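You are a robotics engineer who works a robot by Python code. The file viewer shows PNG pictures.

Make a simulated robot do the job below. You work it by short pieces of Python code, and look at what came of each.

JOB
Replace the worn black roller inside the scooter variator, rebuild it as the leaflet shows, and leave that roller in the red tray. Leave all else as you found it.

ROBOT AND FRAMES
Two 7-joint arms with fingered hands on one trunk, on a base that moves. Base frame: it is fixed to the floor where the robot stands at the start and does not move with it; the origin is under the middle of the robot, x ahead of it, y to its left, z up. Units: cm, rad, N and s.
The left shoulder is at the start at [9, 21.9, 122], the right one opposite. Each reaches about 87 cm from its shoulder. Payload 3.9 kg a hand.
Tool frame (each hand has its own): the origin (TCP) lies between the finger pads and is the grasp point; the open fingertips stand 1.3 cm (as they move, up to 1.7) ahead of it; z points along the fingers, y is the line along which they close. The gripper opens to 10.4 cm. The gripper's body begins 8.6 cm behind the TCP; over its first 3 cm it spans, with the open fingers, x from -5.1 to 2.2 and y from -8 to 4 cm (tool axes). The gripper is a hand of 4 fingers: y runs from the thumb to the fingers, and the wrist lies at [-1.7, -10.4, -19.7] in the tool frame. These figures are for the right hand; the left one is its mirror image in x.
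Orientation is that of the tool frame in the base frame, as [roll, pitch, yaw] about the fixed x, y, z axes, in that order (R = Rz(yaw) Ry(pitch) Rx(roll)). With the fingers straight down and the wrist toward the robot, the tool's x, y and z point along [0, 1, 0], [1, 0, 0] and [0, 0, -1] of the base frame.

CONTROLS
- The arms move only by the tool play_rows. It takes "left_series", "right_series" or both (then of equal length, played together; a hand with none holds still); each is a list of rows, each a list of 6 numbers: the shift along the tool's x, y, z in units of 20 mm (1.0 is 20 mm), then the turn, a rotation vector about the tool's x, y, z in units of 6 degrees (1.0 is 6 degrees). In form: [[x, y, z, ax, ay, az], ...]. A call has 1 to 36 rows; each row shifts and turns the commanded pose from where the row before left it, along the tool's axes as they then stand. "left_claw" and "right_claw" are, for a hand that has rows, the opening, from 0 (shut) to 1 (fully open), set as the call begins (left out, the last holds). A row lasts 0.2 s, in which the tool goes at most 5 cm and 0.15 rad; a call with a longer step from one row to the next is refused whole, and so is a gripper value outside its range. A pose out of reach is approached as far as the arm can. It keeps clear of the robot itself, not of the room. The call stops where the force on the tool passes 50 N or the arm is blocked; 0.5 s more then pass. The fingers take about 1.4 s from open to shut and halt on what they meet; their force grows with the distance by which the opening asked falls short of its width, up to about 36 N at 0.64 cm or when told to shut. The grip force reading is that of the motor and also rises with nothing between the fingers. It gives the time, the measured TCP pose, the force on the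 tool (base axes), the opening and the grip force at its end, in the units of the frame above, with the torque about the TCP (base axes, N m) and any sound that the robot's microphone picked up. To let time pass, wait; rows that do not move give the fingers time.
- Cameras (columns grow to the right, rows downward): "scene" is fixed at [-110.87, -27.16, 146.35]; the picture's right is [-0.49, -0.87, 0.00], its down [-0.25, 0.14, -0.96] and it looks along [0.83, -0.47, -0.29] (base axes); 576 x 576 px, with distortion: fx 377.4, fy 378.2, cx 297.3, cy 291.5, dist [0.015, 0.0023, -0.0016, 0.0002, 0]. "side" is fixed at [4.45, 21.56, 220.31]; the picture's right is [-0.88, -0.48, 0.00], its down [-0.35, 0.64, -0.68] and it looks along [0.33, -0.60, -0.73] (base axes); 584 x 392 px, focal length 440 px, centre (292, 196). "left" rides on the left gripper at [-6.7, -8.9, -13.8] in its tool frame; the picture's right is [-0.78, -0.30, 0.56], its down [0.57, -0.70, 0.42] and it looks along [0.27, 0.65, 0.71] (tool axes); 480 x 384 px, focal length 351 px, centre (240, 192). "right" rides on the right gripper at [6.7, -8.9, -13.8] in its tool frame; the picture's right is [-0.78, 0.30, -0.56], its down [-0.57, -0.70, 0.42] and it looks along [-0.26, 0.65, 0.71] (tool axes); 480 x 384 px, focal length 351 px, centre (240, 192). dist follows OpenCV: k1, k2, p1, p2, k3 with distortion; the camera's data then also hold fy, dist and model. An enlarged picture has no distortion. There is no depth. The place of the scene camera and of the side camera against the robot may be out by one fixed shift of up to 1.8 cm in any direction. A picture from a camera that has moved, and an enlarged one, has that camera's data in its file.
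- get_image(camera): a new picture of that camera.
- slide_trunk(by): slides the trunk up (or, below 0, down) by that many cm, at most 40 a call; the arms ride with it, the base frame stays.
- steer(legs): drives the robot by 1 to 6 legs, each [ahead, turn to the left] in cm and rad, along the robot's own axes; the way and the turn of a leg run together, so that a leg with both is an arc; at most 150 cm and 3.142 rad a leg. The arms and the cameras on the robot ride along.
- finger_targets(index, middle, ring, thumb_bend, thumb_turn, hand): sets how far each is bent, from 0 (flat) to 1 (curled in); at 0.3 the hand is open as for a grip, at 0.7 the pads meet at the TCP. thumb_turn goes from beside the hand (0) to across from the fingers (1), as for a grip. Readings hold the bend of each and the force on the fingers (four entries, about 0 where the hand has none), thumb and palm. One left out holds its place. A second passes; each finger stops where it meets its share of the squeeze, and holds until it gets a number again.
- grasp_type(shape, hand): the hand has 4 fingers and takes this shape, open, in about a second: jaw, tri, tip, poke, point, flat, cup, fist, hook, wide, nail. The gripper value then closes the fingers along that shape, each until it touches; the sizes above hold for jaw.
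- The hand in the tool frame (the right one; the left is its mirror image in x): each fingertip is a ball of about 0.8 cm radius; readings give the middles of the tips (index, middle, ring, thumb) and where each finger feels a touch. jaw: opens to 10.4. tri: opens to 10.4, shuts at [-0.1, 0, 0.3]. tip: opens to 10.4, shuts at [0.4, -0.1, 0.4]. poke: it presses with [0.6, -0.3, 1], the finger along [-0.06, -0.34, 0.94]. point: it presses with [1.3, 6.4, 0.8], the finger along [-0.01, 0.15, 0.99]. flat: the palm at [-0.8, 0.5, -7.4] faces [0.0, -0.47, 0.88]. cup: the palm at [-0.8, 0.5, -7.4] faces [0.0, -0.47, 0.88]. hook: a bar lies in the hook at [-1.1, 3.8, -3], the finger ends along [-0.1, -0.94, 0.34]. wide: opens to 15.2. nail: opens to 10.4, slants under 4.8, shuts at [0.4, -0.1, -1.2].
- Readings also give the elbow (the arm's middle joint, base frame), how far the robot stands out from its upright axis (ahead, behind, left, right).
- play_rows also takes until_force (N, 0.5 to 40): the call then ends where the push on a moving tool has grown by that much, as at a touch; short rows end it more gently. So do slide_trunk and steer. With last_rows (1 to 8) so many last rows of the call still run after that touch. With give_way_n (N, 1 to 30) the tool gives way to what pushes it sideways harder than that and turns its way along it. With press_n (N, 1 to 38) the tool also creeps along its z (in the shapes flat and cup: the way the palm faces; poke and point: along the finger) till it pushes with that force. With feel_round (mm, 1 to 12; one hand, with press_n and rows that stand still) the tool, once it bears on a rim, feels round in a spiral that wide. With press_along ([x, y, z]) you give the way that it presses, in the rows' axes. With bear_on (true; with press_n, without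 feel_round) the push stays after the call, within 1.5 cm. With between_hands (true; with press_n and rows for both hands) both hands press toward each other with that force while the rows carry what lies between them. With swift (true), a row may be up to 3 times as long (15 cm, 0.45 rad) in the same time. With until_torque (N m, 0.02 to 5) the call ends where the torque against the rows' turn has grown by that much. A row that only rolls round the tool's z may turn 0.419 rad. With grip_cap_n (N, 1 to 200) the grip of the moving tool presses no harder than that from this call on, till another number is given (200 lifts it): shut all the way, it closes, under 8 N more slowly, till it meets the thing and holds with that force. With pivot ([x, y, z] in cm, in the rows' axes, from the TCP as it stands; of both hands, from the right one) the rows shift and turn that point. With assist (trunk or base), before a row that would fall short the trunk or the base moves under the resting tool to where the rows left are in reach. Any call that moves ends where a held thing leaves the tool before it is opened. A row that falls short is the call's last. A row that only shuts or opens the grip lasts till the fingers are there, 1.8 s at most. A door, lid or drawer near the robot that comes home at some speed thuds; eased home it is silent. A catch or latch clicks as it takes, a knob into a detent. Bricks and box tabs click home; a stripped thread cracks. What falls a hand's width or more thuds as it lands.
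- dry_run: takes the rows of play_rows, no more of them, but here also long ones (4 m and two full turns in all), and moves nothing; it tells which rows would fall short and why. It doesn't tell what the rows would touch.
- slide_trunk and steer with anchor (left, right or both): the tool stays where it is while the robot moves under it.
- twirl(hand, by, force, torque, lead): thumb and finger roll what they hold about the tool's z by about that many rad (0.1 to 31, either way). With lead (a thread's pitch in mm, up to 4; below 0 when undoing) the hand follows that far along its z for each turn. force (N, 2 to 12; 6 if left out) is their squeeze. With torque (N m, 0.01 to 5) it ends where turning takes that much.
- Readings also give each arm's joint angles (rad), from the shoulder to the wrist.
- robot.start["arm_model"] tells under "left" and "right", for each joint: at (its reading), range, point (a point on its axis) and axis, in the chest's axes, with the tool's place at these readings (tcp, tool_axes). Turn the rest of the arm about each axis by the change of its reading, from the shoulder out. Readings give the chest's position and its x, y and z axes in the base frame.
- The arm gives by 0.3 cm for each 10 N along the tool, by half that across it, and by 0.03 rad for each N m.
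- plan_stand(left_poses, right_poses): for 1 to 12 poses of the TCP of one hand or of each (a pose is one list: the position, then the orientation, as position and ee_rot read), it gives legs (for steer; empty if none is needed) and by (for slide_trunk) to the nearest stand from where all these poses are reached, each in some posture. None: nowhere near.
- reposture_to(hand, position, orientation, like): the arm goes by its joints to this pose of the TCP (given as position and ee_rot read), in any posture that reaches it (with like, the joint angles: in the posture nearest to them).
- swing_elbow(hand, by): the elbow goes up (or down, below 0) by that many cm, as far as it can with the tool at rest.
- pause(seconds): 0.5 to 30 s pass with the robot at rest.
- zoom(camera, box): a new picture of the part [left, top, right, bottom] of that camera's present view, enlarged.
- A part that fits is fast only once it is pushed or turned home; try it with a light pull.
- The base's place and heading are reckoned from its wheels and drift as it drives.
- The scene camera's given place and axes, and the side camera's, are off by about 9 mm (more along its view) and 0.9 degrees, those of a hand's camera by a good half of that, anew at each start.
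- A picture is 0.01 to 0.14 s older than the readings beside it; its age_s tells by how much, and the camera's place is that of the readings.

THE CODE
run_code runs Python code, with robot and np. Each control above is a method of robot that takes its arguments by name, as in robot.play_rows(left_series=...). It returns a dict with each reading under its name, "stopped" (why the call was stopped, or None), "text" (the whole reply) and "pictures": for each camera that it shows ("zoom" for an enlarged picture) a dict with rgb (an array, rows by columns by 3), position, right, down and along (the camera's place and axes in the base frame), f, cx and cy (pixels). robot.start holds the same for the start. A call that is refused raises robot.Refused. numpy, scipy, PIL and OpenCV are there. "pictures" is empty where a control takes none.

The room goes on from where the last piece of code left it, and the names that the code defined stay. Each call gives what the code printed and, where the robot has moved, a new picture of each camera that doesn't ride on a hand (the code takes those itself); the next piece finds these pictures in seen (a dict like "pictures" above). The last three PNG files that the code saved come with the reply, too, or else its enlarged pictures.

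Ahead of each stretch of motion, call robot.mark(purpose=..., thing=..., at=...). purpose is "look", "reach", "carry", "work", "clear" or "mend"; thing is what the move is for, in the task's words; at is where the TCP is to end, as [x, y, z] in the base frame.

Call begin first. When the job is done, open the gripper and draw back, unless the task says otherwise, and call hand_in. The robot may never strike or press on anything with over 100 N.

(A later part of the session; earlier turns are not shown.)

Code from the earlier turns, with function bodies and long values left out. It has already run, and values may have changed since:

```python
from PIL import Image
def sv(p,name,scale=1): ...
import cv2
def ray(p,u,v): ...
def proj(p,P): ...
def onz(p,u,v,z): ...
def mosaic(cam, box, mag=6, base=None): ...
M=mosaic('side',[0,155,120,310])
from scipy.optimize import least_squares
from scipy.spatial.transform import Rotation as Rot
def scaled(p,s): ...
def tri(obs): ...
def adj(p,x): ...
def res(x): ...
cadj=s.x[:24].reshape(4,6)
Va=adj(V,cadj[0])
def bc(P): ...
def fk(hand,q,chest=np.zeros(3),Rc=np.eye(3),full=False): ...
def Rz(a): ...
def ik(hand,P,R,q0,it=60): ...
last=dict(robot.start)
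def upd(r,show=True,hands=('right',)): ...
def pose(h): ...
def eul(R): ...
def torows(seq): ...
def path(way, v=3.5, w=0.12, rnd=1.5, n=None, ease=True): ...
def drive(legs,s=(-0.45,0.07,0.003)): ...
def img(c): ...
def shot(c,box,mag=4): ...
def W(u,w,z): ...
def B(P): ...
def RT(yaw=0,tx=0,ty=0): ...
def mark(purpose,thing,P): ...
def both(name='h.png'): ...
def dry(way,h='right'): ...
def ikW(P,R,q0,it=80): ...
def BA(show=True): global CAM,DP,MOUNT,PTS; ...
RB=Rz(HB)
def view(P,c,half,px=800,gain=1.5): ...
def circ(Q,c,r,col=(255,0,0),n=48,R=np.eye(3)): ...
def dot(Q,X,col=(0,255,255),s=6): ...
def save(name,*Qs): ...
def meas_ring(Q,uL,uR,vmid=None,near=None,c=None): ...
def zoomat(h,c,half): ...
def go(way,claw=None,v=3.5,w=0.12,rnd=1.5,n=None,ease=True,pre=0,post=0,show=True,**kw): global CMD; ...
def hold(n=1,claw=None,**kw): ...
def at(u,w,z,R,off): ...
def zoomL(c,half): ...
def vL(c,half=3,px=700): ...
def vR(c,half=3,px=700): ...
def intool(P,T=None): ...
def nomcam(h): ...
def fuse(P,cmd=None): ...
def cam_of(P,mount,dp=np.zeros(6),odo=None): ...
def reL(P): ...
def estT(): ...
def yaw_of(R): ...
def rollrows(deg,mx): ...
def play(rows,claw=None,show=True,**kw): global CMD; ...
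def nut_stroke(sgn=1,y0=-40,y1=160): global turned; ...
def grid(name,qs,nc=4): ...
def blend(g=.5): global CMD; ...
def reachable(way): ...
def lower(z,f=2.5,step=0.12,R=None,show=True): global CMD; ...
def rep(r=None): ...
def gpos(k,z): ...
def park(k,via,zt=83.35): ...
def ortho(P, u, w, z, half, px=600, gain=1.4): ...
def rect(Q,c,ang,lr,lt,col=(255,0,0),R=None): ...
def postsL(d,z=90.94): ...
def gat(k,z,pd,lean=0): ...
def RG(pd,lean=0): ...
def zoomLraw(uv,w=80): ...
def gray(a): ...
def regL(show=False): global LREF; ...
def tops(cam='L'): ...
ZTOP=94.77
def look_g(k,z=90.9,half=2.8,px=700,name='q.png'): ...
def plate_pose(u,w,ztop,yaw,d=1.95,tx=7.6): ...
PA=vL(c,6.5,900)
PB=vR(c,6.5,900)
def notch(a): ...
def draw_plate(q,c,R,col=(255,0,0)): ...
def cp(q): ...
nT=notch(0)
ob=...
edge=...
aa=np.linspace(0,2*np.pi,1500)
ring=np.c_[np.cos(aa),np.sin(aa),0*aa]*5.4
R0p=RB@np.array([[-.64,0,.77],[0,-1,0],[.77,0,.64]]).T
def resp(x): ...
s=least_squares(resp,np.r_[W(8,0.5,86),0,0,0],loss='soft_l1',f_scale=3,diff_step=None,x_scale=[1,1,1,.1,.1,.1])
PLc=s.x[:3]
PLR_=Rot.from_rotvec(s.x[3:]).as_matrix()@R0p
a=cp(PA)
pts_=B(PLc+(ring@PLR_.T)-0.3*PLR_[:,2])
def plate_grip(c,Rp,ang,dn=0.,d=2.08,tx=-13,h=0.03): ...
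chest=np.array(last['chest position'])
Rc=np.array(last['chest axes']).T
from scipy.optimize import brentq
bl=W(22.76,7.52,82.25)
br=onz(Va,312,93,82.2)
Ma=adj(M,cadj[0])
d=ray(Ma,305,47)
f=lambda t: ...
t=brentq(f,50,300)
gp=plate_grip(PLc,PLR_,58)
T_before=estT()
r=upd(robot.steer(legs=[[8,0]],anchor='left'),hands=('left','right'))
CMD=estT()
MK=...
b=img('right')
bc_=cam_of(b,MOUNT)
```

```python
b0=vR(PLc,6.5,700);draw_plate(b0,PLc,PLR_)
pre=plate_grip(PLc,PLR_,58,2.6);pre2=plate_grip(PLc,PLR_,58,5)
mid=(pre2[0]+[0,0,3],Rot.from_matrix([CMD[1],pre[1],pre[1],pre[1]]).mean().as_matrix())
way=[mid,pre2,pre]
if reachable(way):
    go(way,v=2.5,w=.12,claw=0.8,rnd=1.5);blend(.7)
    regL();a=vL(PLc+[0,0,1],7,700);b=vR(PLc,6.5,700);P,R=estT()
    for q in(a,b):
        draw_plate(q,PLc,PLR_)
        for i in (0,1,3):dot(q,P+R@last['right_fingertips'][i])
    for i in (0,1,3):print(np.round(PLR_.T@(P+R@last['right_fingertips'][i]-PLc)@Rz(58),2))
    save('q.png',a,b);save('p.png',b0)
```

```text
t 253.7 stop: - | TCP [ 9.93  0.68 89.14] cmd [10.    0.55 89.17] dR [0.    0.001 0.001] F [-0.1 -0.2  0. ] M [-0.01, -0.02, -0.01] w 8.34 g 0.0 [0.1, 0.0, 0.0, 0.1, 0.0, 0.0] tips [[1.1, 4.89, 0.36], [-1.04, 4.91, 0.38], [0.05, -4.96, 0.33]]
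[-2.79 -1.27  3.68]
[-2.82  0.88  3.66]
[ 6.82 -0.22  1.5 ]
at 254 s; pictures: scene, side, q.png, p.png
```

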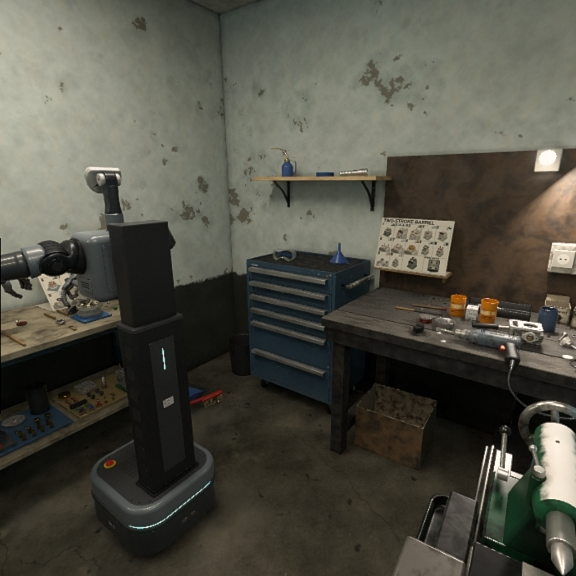

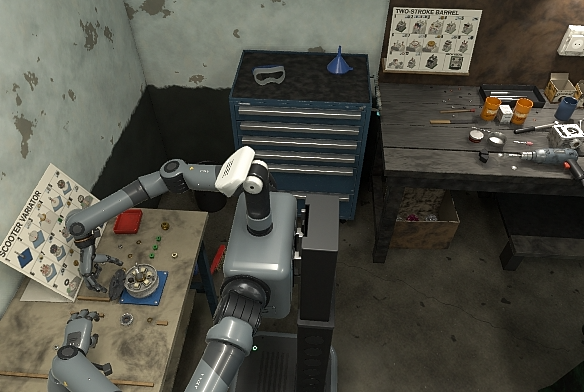

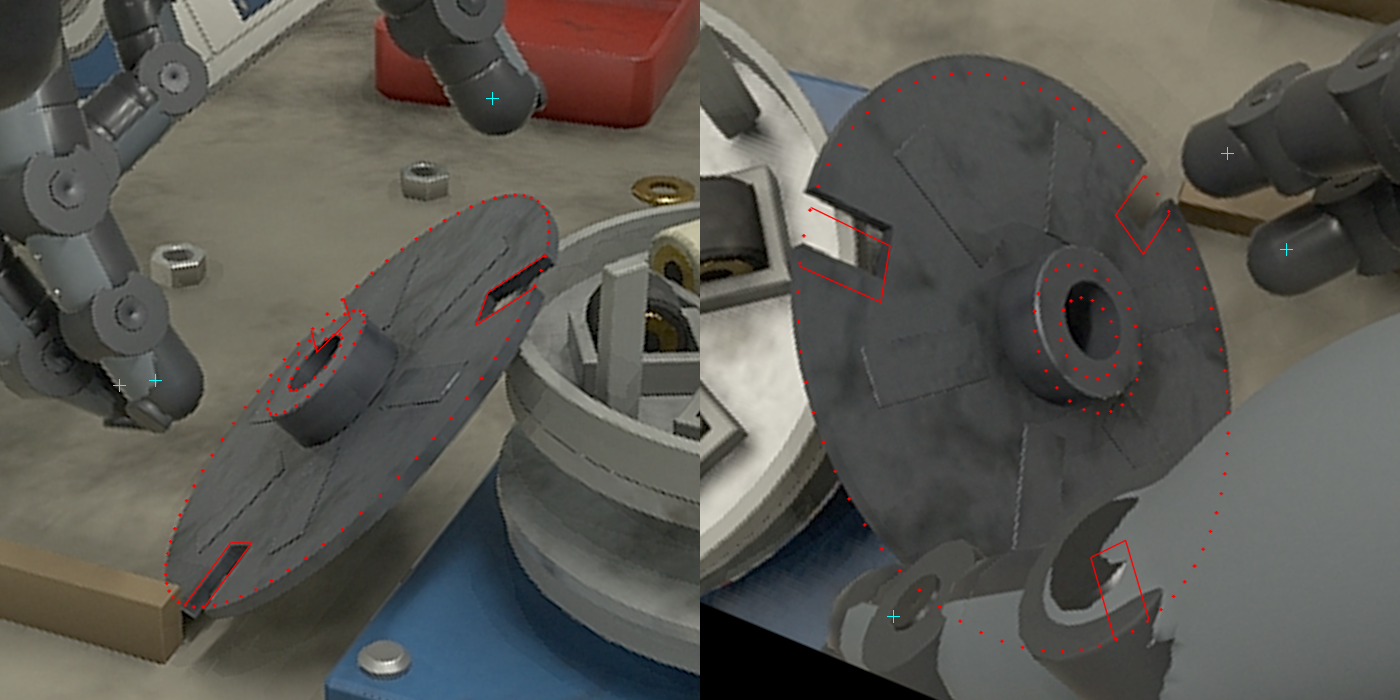

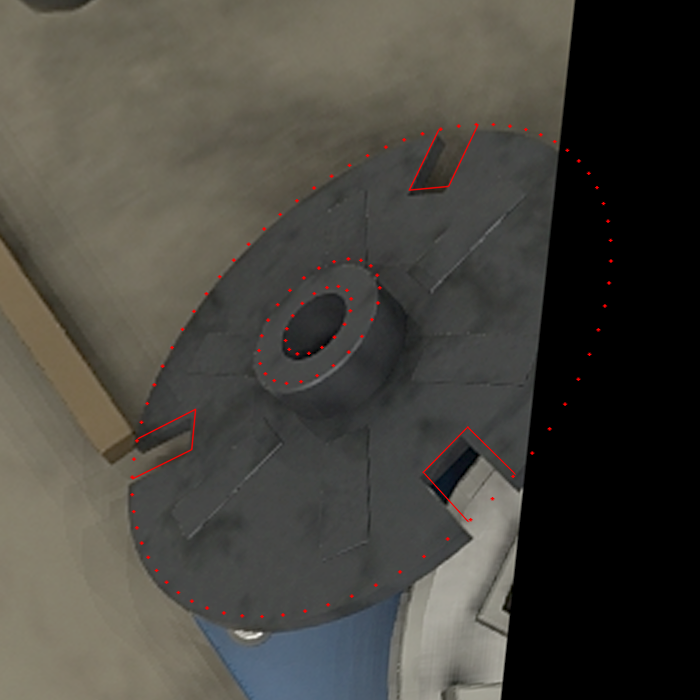

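```python
PC=vR(PLc,6.5,700)
nL=notch(-120)
ob=[(PA,[0,0,1],(348,440)),(PA,nT[0],(591,338)),(PA,nT[2],(674,284)),(PA,nT[1],(578,377)),(PA,nT[3],(660,328)),
    (PC,[0,0,1],(386,320)),(PC,nT[3],(107,191)),(PC,nT[1],(193,228)),(PC,nT[0],(184,281)),(PC,nT[2],(97,246)),(PC,nL[2],(447,160)),(PC,nL[3],(473,200))]
edge=[(PA,(140,730)),(PA,(180,602)),(PA,(262,462)),(PA,(450,293)),(PA,(620,198)),(PA,(450,601)),(PA,(300,742)),(PC,(280,56)),(PC,(530,400)),(PC,(380,88)),(PC,(180,92)),(PC,(512,290))]
R0p=PLR_
s=least_squares(resp,np.r_[PLc,0,0,0],loss='soft_l1',f_scale=3,x_scale=[1,1,1,.1,.1,.1])
PLc2=s.x[:3];PLR2=Rot.from_rotvec(s.x[3:]).as_matrix()@R0p
print(np.round(s.fun,1));print(B(PLc2),B(PLc),RB.T@PLR2[:,2],np.degrees(s.x[3:]))
a=cp(PA);b=cp(PC)
for q in(a,b):draw_plate(q,PLc2,PLR2)
a['rgb']=cv2.resize(a['rgb'],(700,700));save('q.png',a,b)
```

```text
[-3.  -3.   0.7 -1.4 -0.5 -1.4 -3.7  6.3 -2.8  1.3  2.4  1.9  1.3 -2.6 -5.3 -0.3 -5.9  3.  -0.7  1.  -1.5  0.2 -1.5 -1.3  6.3  0.4  8.7  0.6  1.2  5.7  3.1
  0.1  0.6  4.5  5.3  0.4]
[ 8.59189253  1.77051804 86.03379683] [ 8.66468101  1.51356856 85.90227364] [0.65644587 0.24271484 0.71600861] [ 0.51816441 -0.0898573  -0.35966721]
at 254 s; pictures: q.png
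```

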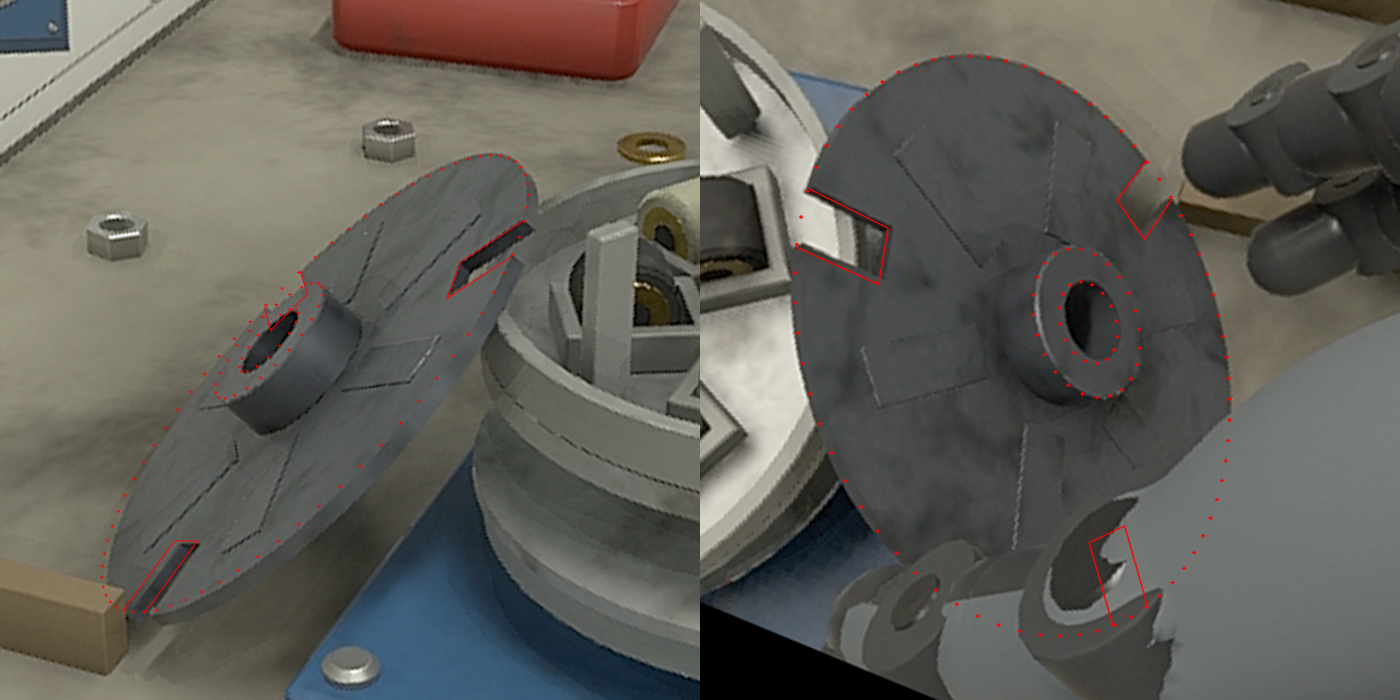

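```python
PLc,PLR_=PLc2,PLR2
def tips_in_plate(c,Rp,ang):
    P,R=estT();print([np.round(Rp.T@(P+R@last['right_fingertips'][i]-c)@Rz(ang),2).tolist() for i in(0,1,3)],[l for l in last['text'].split('\n') if 'right_touch' in l])
go([plate_grip(PLc,PLR_,58,1.6),plate_grip(PLc,PLR_,58,0.08)],v=.6,rnd=.3,claw=0.76,until_force=1.5);blend()
tips_in_plate(PLc,PLR_,58)
regL();a=vL(PLc+[0,0,.5],6,800);b=vR(PLc,6,800);P,R=estT()
for q in(a,b):
    draw_plate(q,PLc,PLR_)
    for i in (0,1,3):dot(q,P+R@last['right_fingertips'][i])
save('q.png',a,b)
```

```text
t 255.7 stop: - | TCP [ 8.3   0.08 87.62] cmd [ 8.25  0.16 87.49] dR [-0.002 -0.    -0.002] F [ 0.2 -0.1  0.2] M [-0.01, 0.01, -0.02] w 7.77 g 0.1 [0.0, 0.1, 0.1, 0.0, 0.1, 0.1] tips [[1.13, 4.67, 0.45], [-1.03, 4.7, 0.46], [0.0, -4.8, 0.28]]
[[-2.38, -1.15, 1.14], [-2.4, 1.01, 1.14], [6.89, -0.05, -0.82]] []
at 256 s; pictures: scene, side, q.png
```

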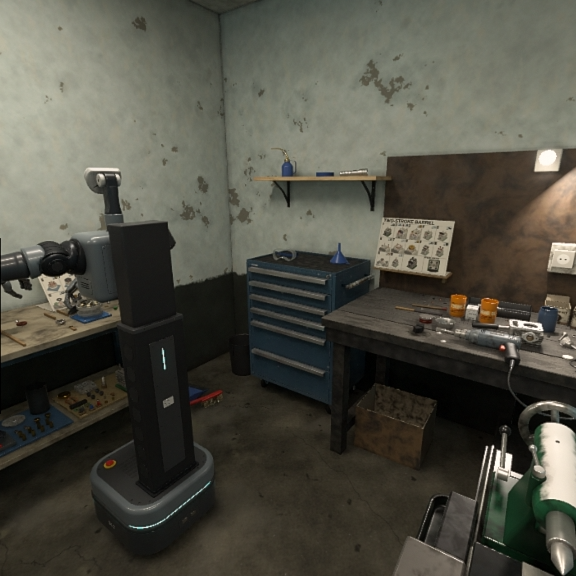

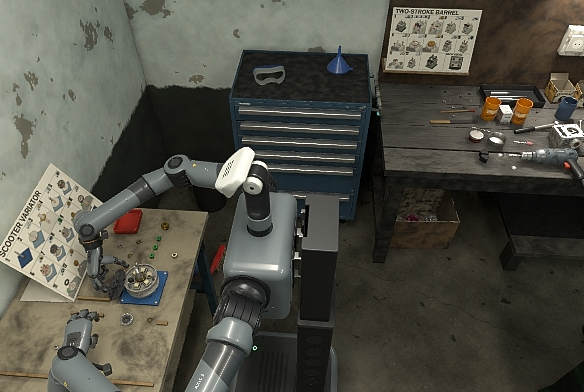

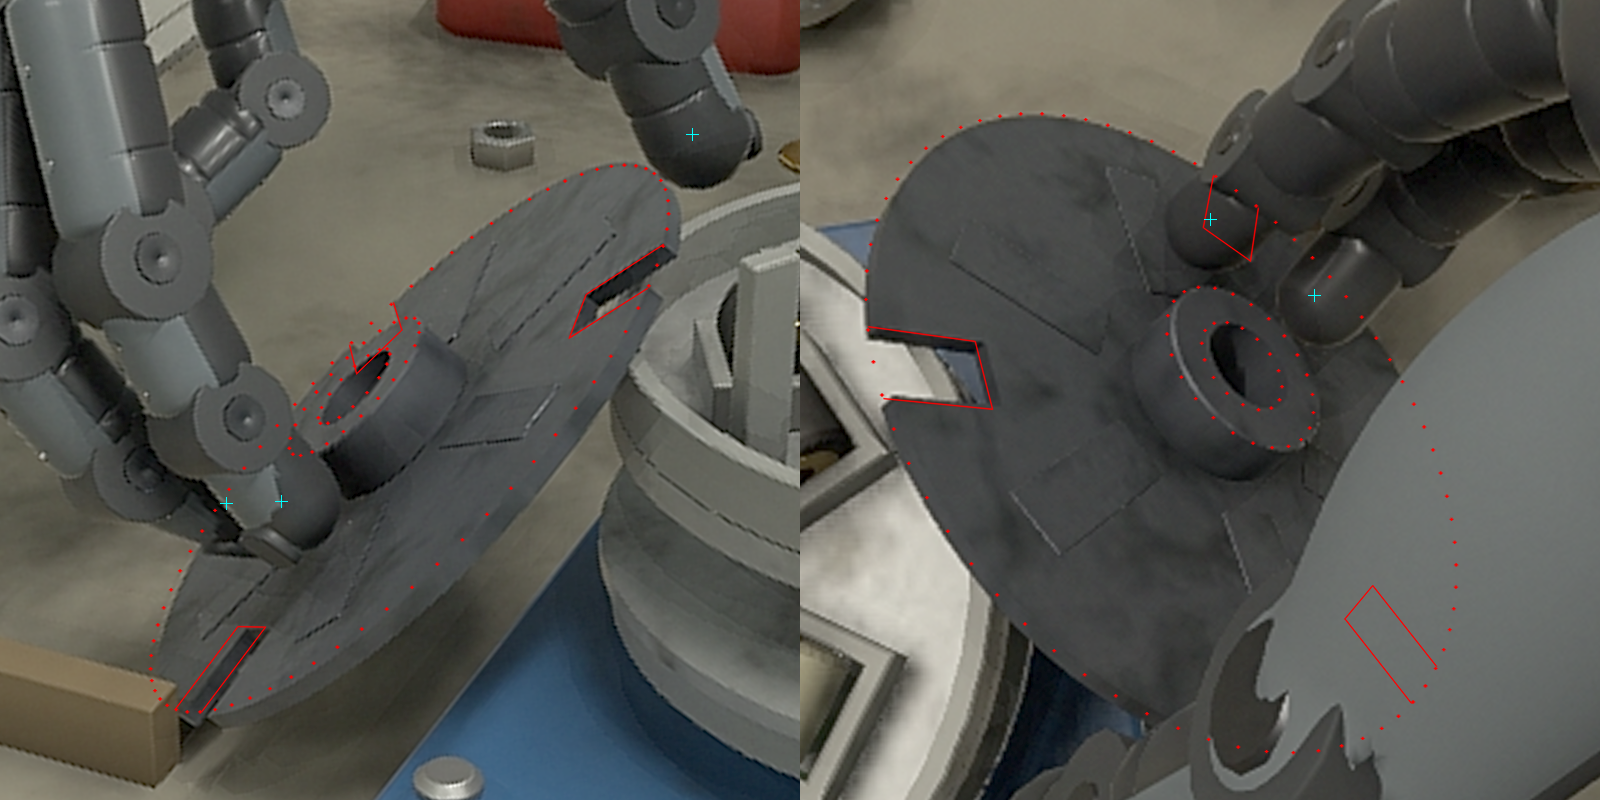

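```python
go([plate_grip(PLc,PLR_,58,-0.08,d=2.0)],n=2,ease=False,show=False)
play([[0.]*6]*3,claw=0,grip_cap_n=13)
tips_in_plate(PLc,PLR_,58)
def look_plate(c,Rp,half=6,px=800,name='q.png',dz=.5):
    regL();a=vL(c+[0,0,dz],half,px);b=vR(c,half,px);P,R=estT();raw=(cp(a),cp(b))
    for q in(a,b):
        draw_plate(q,c,Rp)
        for i in (0,1,3):dot(q,P+R@last['right_fingertips'][i])
    save(name,a,b);return raw
_=look_plate(PLc,PLR_)
```

```text
t 258.3 stop: - | TCP [ 8.22  0.16 87.45] cmd [ 8.17  0.19 87.34] dR [ 0.    -0.004 -0.001] F [0.7 1.4 1.6] M [0.19, -0.07, -0.03] w 5.43 g 12.8 [5.0, 7.5, 0.0, 0.0, 9.0, 0.0] tips [[1.07, 3.59, 0.45], [-1.14, 3.6, 0.31], [-0.06, -3.09, 0.29]]
[[-1.46, -1.11, 0.75], [-1.43, 1.1, 0.9], [5.09, 0.0, -0.61]] ['right_touch: [[0.69, 3.26, 0.19], [-1.18, 3.33, 0.55], -, [-0.01, -3.18, -1.39]]']
regL [-0.014  0.029  0.054 -0.001 -0.    -0.   ] [('B', 0.98), ('C', 0.87), ('l2', 0.95)] [ 0.1 -0.1 -0.4 -0.   0.2  0.1]
at 258 s; pictures: scene, side, q.png
```

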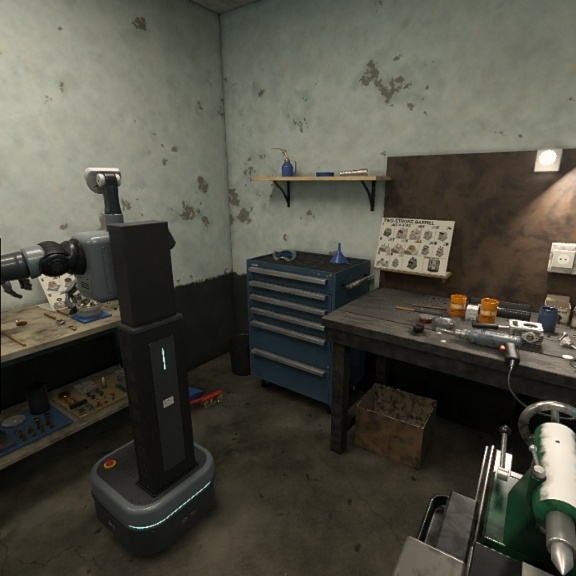

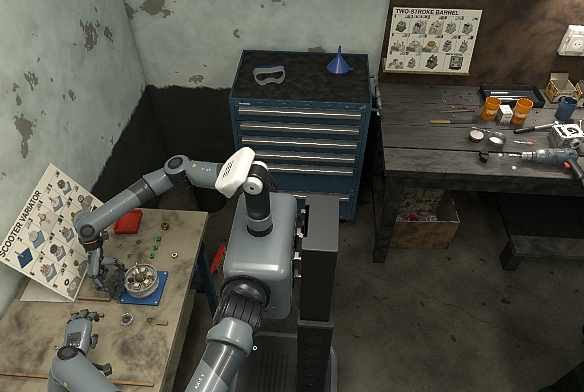

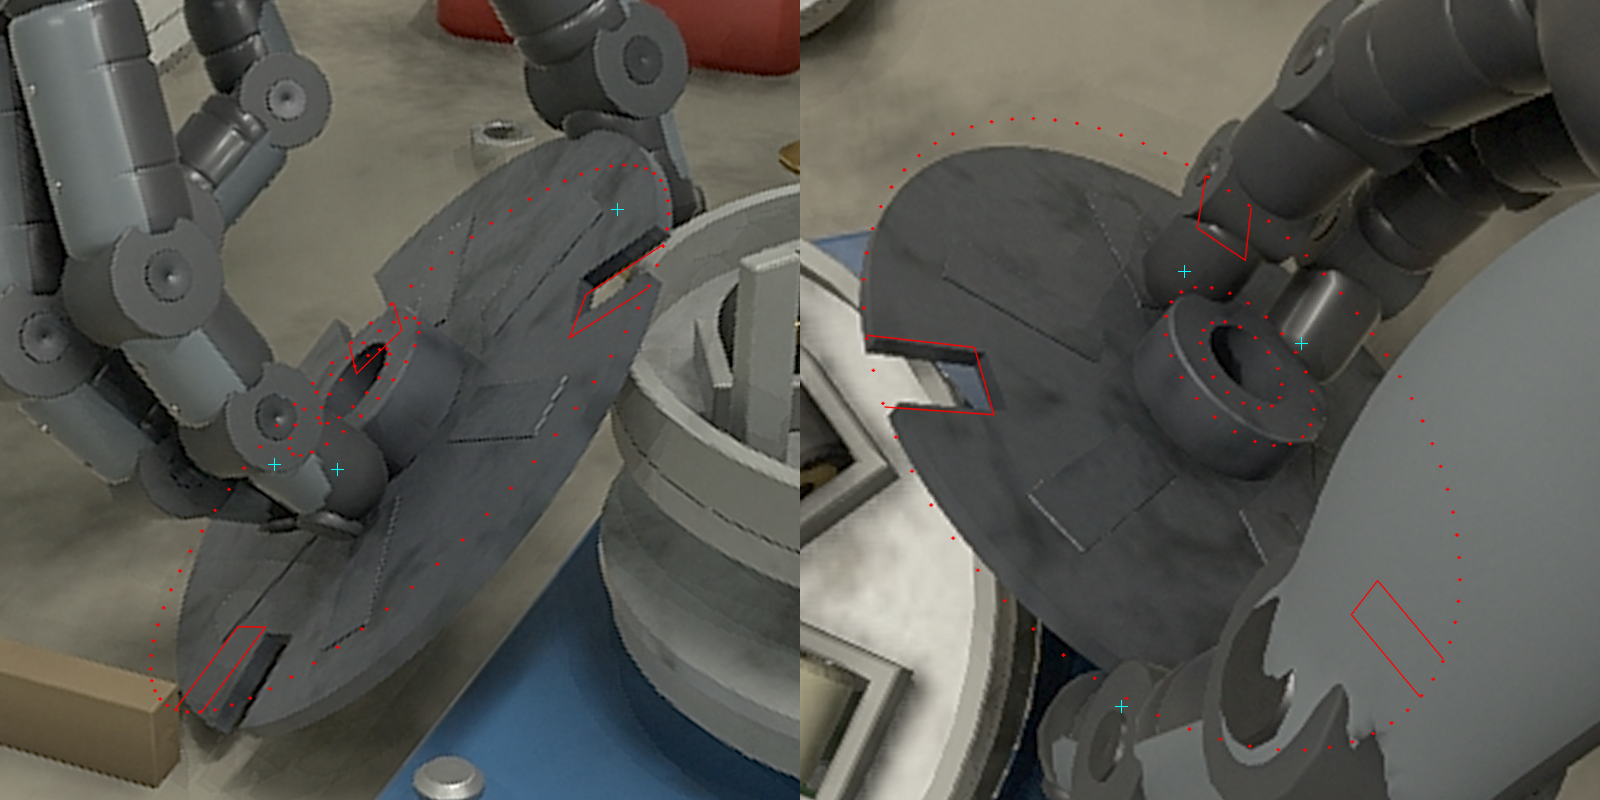

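```python
T0=estT()
go([(CMD[0]+[0,0,1.5],CMD[1])],v=.4,until_force=8,post=4,grip_cap_n=16)
tips_in_plate(PLc,PLR_,58);print(last.get('right_mean force'))
T1=estT();c1=PLc+T1[0]-T0[0]
e=PLR_@[np.cos(np.radians(58)),np.sin(np.radians(58)),0];ax=np.cross(e,PLR_[:,2])
Rg_=Rot.from_rotvec(np.radians(11)*ax).as_matrix()@PLR_
PA2,PB2=look_plate(c1,Rg_,px=900,half=6.2)
save('q.png',PA2,PB2)
```

```text
t 260.4 stop: - | TCP [ 8.18  0.17 88.77] cmd [ 8.17  0.19 88.84] dR [-0.004  0.001  0.001] F [ 0.3 -0.4 -2.2] M [-0.03, 0.04, 0.03] w 5.13 g 16.5 [8.5, 10.0, 0.0, 0.0, 15.8, 0.0] tips [[0.95, 3.46, 0.45], [-1.14, 3.64, 0.41], [-0.16, -3.12, 0.21]]
[[-0.64, -1.65, 1.63], [-0.8, 0.45, 1.71], [5.84, -0.56, 0.4]] ['right_touch: [[0.66, 3.13, 0.24], [-0.88, 3.15, 0.15], -, [-0.02, -3.17, -1.53]]']
[0.24, -0.11, -2.55]
at 260 s; pictures: scene, side, q.png
```

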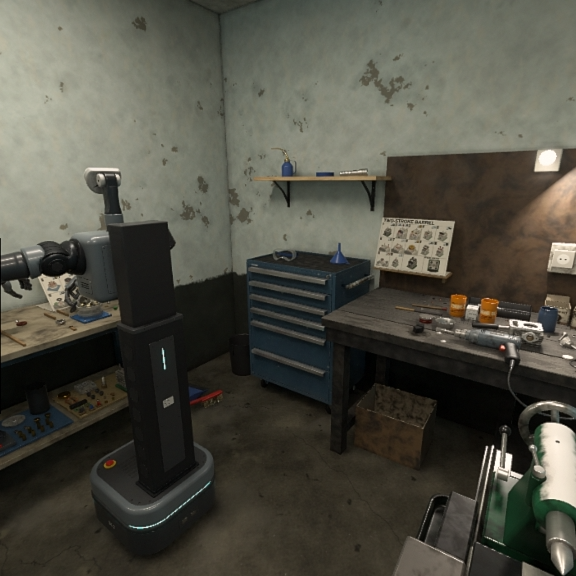

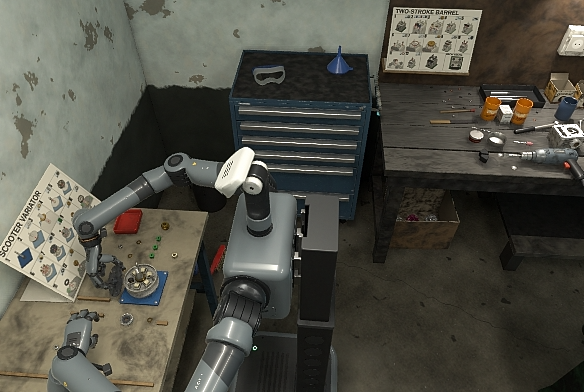

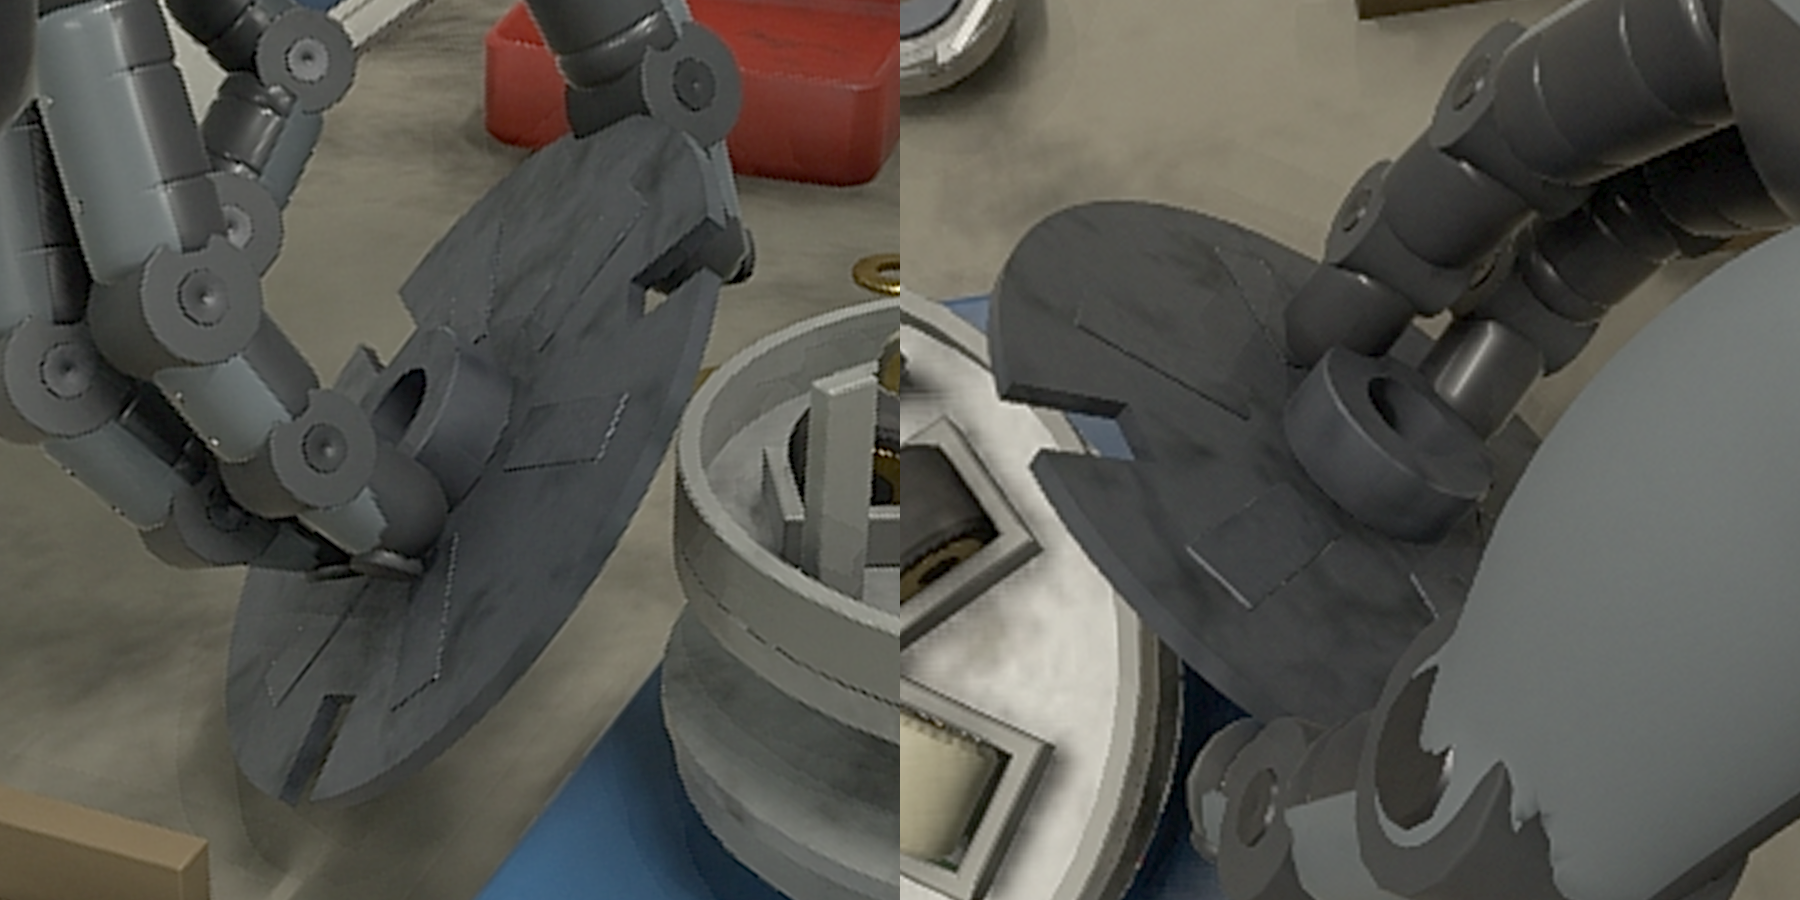

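```python
def fit_plate(ob_,edge_,c,R):
    global ob,edge,R0p
    ob,edge,R0p=ob_,edge_,R
    s=least_squares(resp,np.r_[c,0,0,0],loss='soft_l1',f_scale=3,x_scale=[1,1,1,.1,.1,.1]);print('res',np.round(s.fun,0))
    return s.x[:3],Rot.from_rotvec(s.x[3:]).as_matrix()@R
nR=notch(120)
c2,R2_=fit_plate([(PA2,[0,0,1],(402,402)),(PA2,nT[2],(708,218)),(PA2,nT[0],(636,280)),(PA2,nT[1],(643,314)),(PA2,nT[3],(703,269)),(PA2,nR[3],(400,293)),(PA2,nL[1],(327,696)),(PA2,nL[0],(351,696)),(PA2,nL[3],(279,795)),
 (PB2,[0,0,1],(506,420)),(PB2,nT[3],(113,382)),(PB2,nT[1],(221,402)),(PB2,nT[0],(235,460)),(PB2,nT[2],(143,451))],
 [(PA2,(228,680)),(PA2,(500,186)),(PA2,(250,566)),(PB2,(225,201)),(PB2,(400,248))],c1,Rg_)
T=estT();INH=(T[1].T@(c2-T[0]),T[1].T@R2_);print(np.round(INH[0],2),np.round(INH[1],3),B(c2),RB.T@R2_[:,2])
tips_in_plate(c2,R2_,58)
a=cp(PA2);b=cp(PB2)
for q in(a,b):draw_plate(q,c2,R2_)
Image.fromarray(np.hstack([a['rgb'],b['rgb']])).resize((1400,700),Image.LANCZOS).save('q.png')
def hold_plate(u,w,z,thumbdir,tilt=0,ang=58):
    # plate's top centre at (u,w,z); thumb side toward thumbdir, raised by tilt
    Rp=RB@Rz(thumbdir)@Rot.from_euler('y',-tilt,degrees=True).as_matrix()@Rz(-ang)
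    R=Rp@INH[1].T;return (W(u,w,z)-R@INH[0],R)
Tr=hold_plate(14.5,9,84.3,180,5)
for nm,X in dict(cam=[6.7,-8.9,-13.8],wrist=[-1.7,-10.4,-19.7],thumb=last['right_fingertips'][3],thbase=[0,-6.9,-8.6]).items():print(nm,np.round(B(Tr[0]+Tr[1]@X),1))
```

```text
res [ -5.  12.   2.  -4.  -3.  -2. -16.  18.   2.   0.   2.  -1.  -2.  -1.   7.  -1.  -1.   2.   2.  -2.  -6.  -0.   1.  -0.  18.   7.  -6.   0.   0.   0.   2.
   2.   3.]
[-0.18  1.63  0.54] [[ 0.846 -0.533  0.046]
 [-0.499 -0.753  0.431]
 [-0.195 -0.387 -0.903]] [ 8.66138401  1.409592   87.67421351] [0.6668224  0.43950581 0.6038895 ]
[[-1.62, -1.08, 0.92], [-1.76, 1.01, 0.94], [4.43, -0.12, -1.75]] ['right_touch: [[0.66, 3.13, 0.24], [-0.88, 3.15, 0.15], -, [-0.02, -3.17, -1.53]]']
cam [-0.3 15.6 94.4]
wrist [-3.9  7.  99. ]
thumb [ 9.9  9.1 82.9]
thbase [ 3.3  9.  89.9]
at 260 s; pictures: q.png
```

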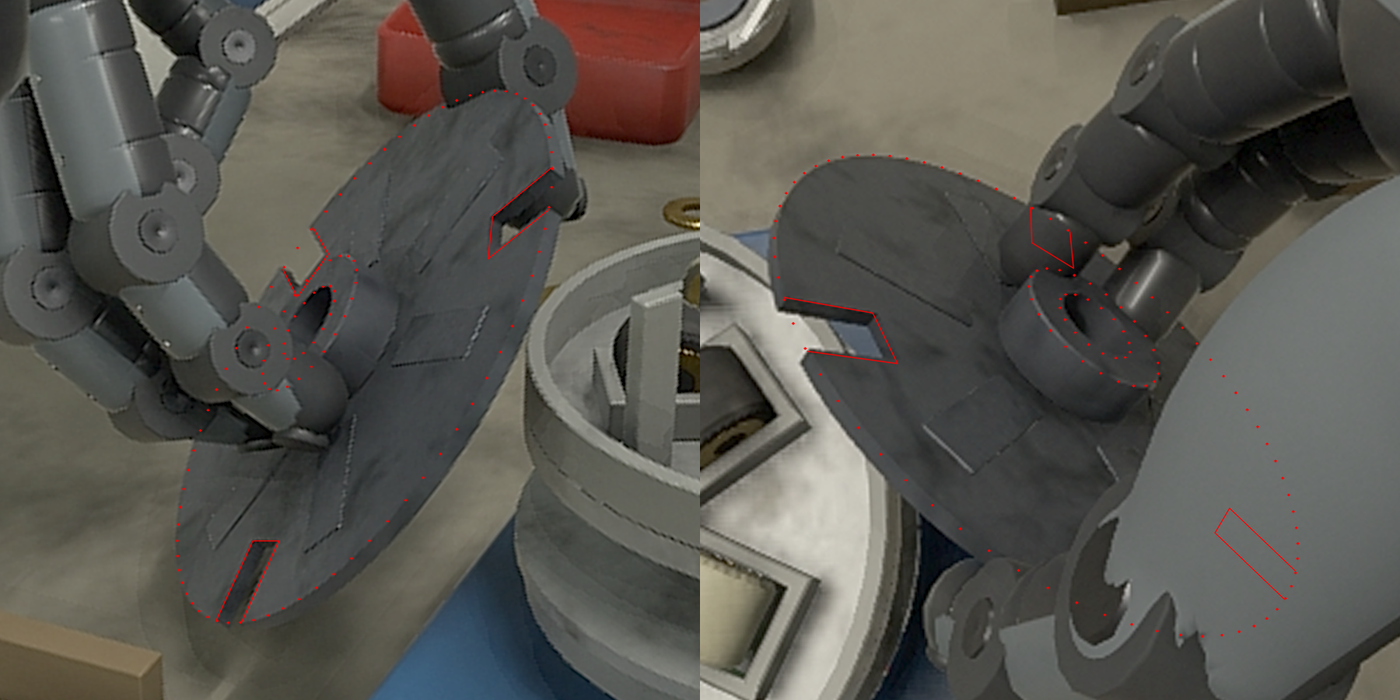

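```python
mark('carry','ramp plate',hold_plate(15,9,84.3,180,6)[0])
Tm=hold_plate(13.5,6.5,95,195,10)
way=[(CMD[0]+RB@[1.0,.3,3.5],CMD[1]),Tm,hold_plate(15,9,91,180,6),hold_plate(15,9,85.3,180,6)]
if reachable(way):
    go(way,v=2,w=.09,rnd=2);blend(.7)
    T=estT();c3=T[0]+T[1]@INH[0];R3_=T[1]@INH[1];tips_in_plate(c3,R3_,58)
    raw=look_plate(c3,R3_,half=7)
    print(B(c3),np.round(B(T[0]+T[1]@last['right_fingertips'][3]),2))
```

```text
t 265.5 stop: - | TCP [13.44  9.25 85.18] cmd [13.29  9.2  85.28] dR [0.003 0.004 0.003] F [ 0.  -0.2 -1.3] M [-0.04, 0.04, 0.0] w 5.17 g 16.3 [8.2, 10.1, 0.1, 0.1, 16.5, 0.1] tips [[0.95, 3.46, 0.45], [-1.14, 3.52, 0.39], [0.05, -3.17, 0.18]]
[[-1.62, -1.08, 0.92], [-1.64, 1.01, 0.91], [4.49, -0.33, -1.73]] ['right_touch: [[0.63, 3.17, 0.19], [-0.91, 3.1, 0.23], -, [-0.04, -3.24, -1.62]]']
regL [ 0.008  0.015  0.021 -0.    -0.001 -0.   ] [('C', 0.88), ('W3', 0.98)] [-0.   0.1 -0.  -0.1]
[15.1573506   9.05354898 85.20231227] [10.51  9.37 83.97]
at 265 s; pictures: scene, side, q.png
```

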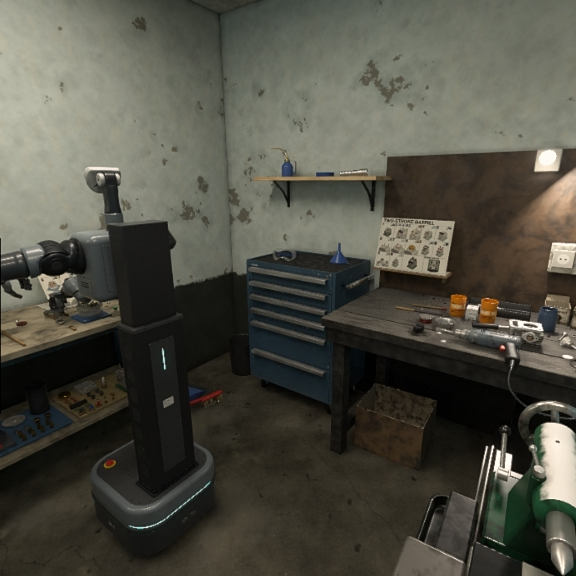

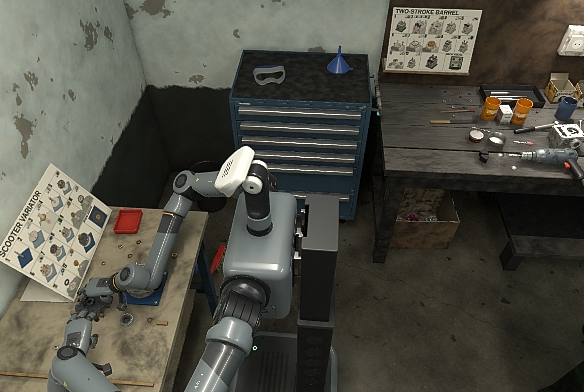

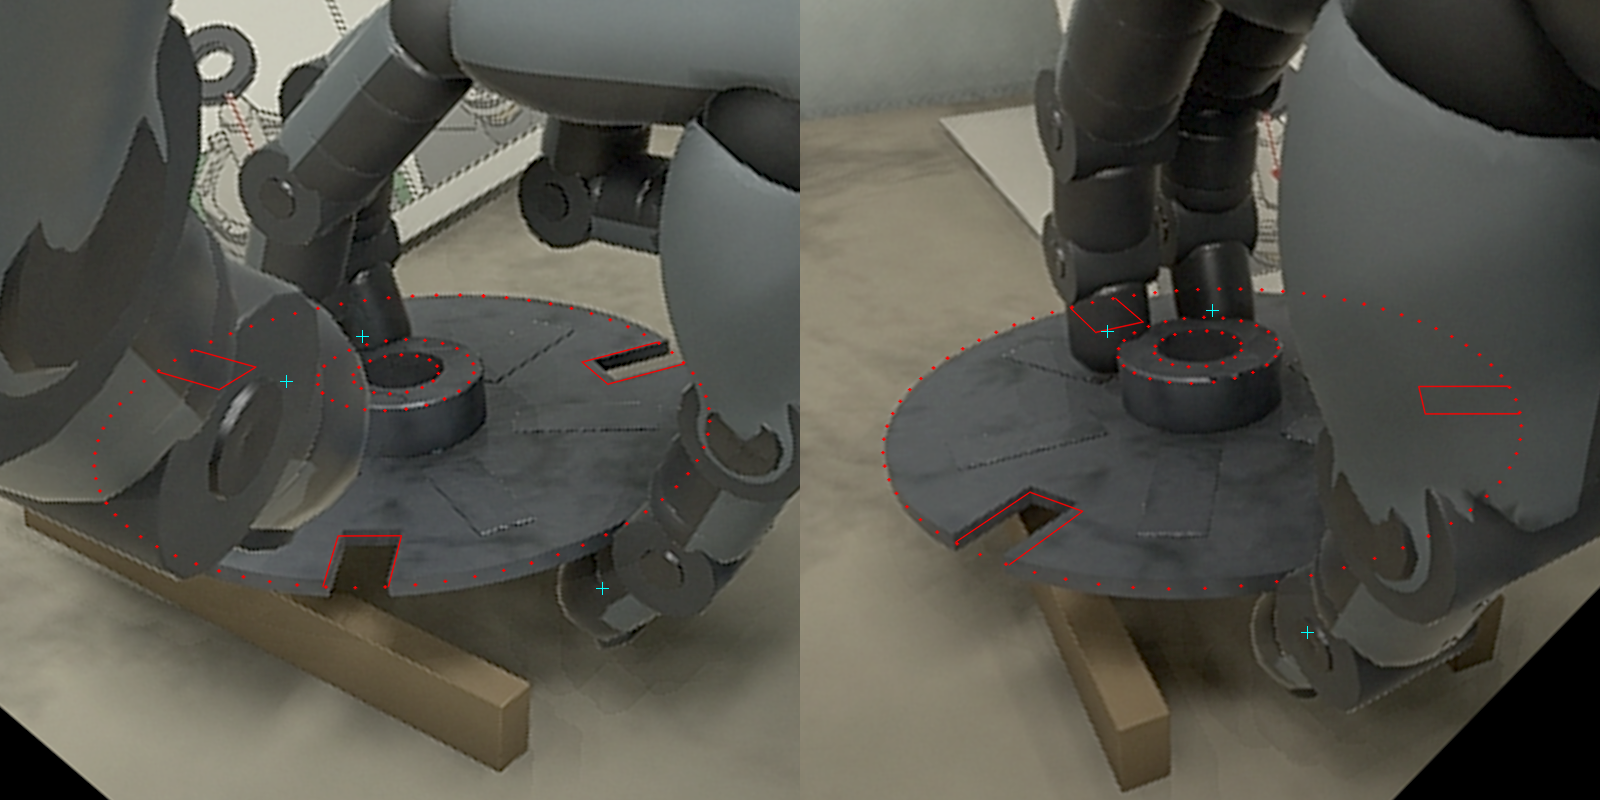

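```python
lower(CMD[0][2]-1.4,f=2,step=0.12)
T=estT();c3=T[0]+T[1]@INH[0];print(B(c3),np.round(B(T[0]+T[1]@last['right_fingertips'][3]),2),last['right_bend'])
a0=vL(W(15,9,84),7,600)
mark('clear','ramp plate',CMD[0]+[0,0,6])
r=robot.finger_targets(thumb_bend=0.3,hand='right');upd(r,False);rep(r)
a=vL(W(15,9,84),7,600);b=vR(W(15,9,84),7,600);save('q.png',a0,a,b)
```

```text
t 268.1 stop: stopped in row 11 (right hand): the force on the tool changed by as much as | TCP [13.32  9.21 84.3 ] cmd [13.4   9.23 84.3 ] dR [ 0.     0.001 -0.   ] F [ 0.1 -0.6 -2.3] M [0.01, 0.03, -0.02] w 5.09 g 15.8 [9.1, 9.7, 0.0, 0.1, 17.1, 0.0] tips [[0.95, 3.46, 0.45], [-1.14, 3.52, 0.39], [-0.11, -3.12, 0.19]]
[15.03497237  9.01226424 84.32094716] [10.44  9.18 83.09] [0.5, 0.49, 1.0, 0.51, 1.0]
t 269.4 stop: - | TCP [13.5   9.33 84.89] cmd [13.4   9.23 84.3 ] dR [0.005 0.001 0.   ] F [ 3.6  0.8 10.6] M [-0.18, 0.42, -0.03] w 7.6 g 4.9 [0.0, 0.1, 0.1, 0.0, 9.9, 0.0] tips [[0.95, 3.46, 0.45], [-1.14, 3.52, 0.39], [-0.52, -5.58, 0.12]]
at 269 s; pictures: scene, side, q.png
```

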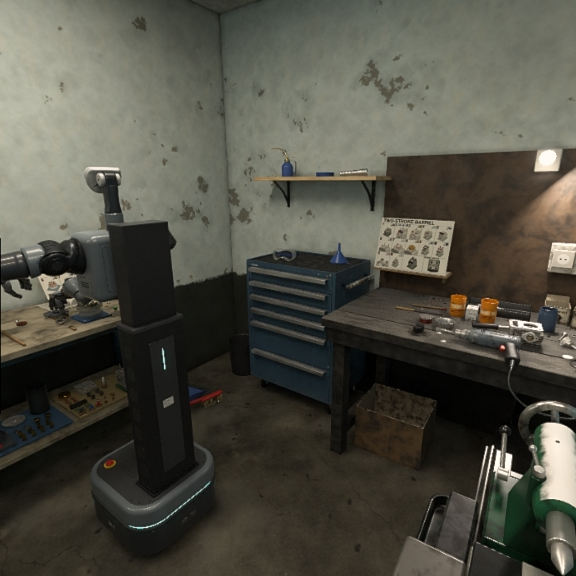

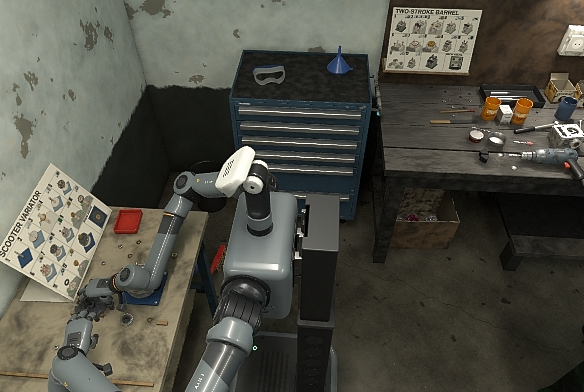

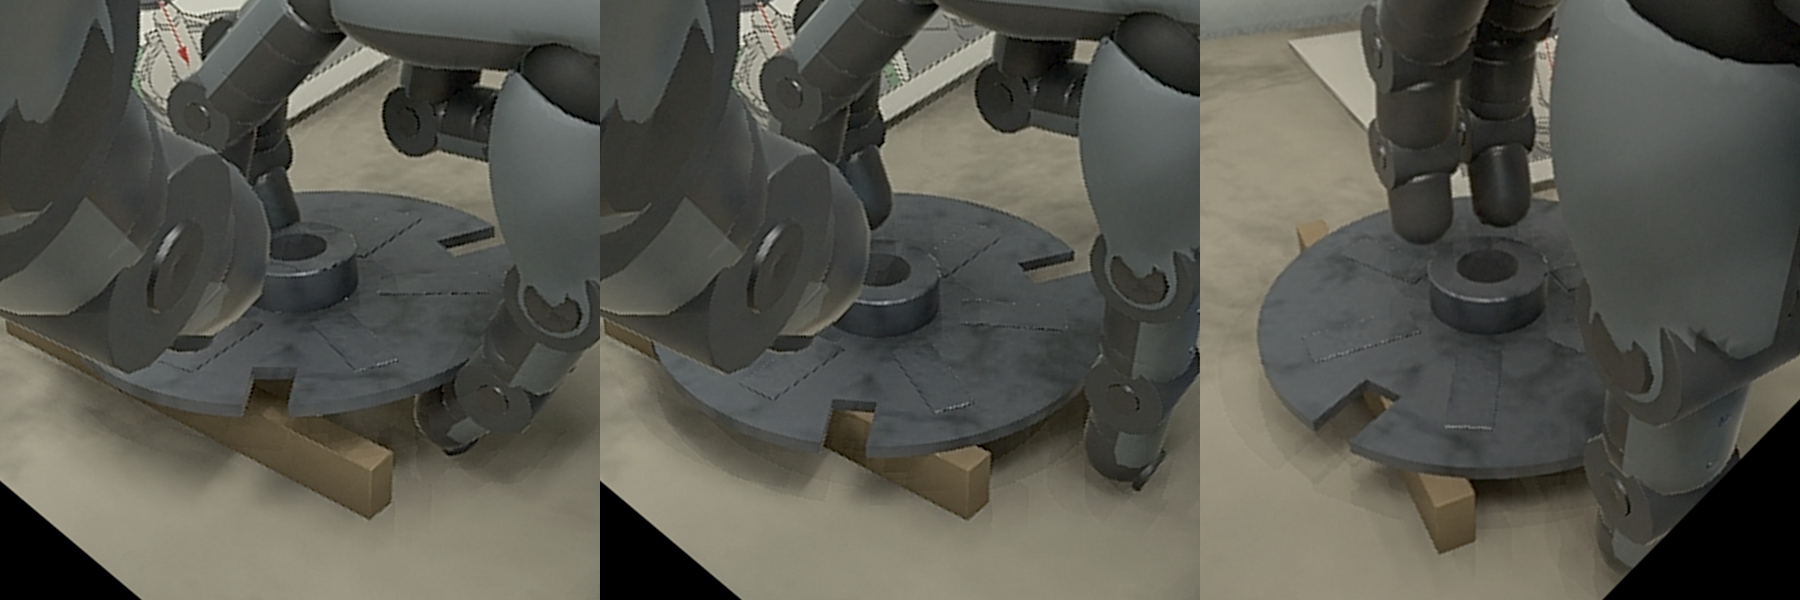

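```python
CMD=[W(13.4,9.23,84.3),CMD[1]]
way=[(W(13.3,9.2,88.5),CMD[1]),(W(11,7,95),RT(15,-12)),(W(6,3,99.5),RT(45))]
go(way,v=3,w=.12,rnd=1.5);blend(.7)
mark('reach','worn black roller',W(2.7,1.5,89.5))
upd(robot.grasp_type(shape='tip',hand='right'),False)
go([(W(3.2,1.8,97.3),RT(106.5))],v=3,w=.13,claw=0.25);blend(.7)
regL(True);RA=vR(W(1,1,88.5),5.5,1000);LA=vL(W(1,1,88.8),4.5,1000)
Image.fromarray(np.hstack([LA['rgb'],RA['rgb']])).save('q.png')
```

```text
t 272.1 stop: - | TCP [ 5.92  3.05 99.53] cmd [ 6.   3.  99.5] dR [ 0.001 -0.007  0.001] F [-0.3  0.3  0.1] M [0.02, 0.03, -0.01] w 7.27 g 0.0 [0.1, 0.0, 0.0, 0.1, 0.1, 0.1] tips [[0.95, 3.46, 0.45], [-1.14, 3.52, 0.39], [-0.43, -5.27, 0.32]]
t 275.6 stop: - | TCP [ 3.1   1.67 97.25] cmd [ 3.2  1.8 97.3] dR [ 0.003  0.002 -0.001] F [-0.3  0.  -0.3] M [-0.02, 0.01, 0.02] w 2.46 g 0.1 [0.1, 0.0, 0.0, 0.1, 0.1, 0.0] tips [[0.77, 1.92, 0.42], [-0.99, -0.4, -4.5], [-0.08, -2.2, 0.37]]
regL [-0.025  0.025  0.028 -0.001 -0.001  0.   ] [('B', 0.98), ('C', 0.97), ('W3', 0.84), ('N1', 0.94), ('N2', 0.88)] [-0.  -0.   0.1 -0.   0.1  0.1 -0.5  0.1  0.2 -0.3]
at 276 s; pictures: scene, side, q.png
```

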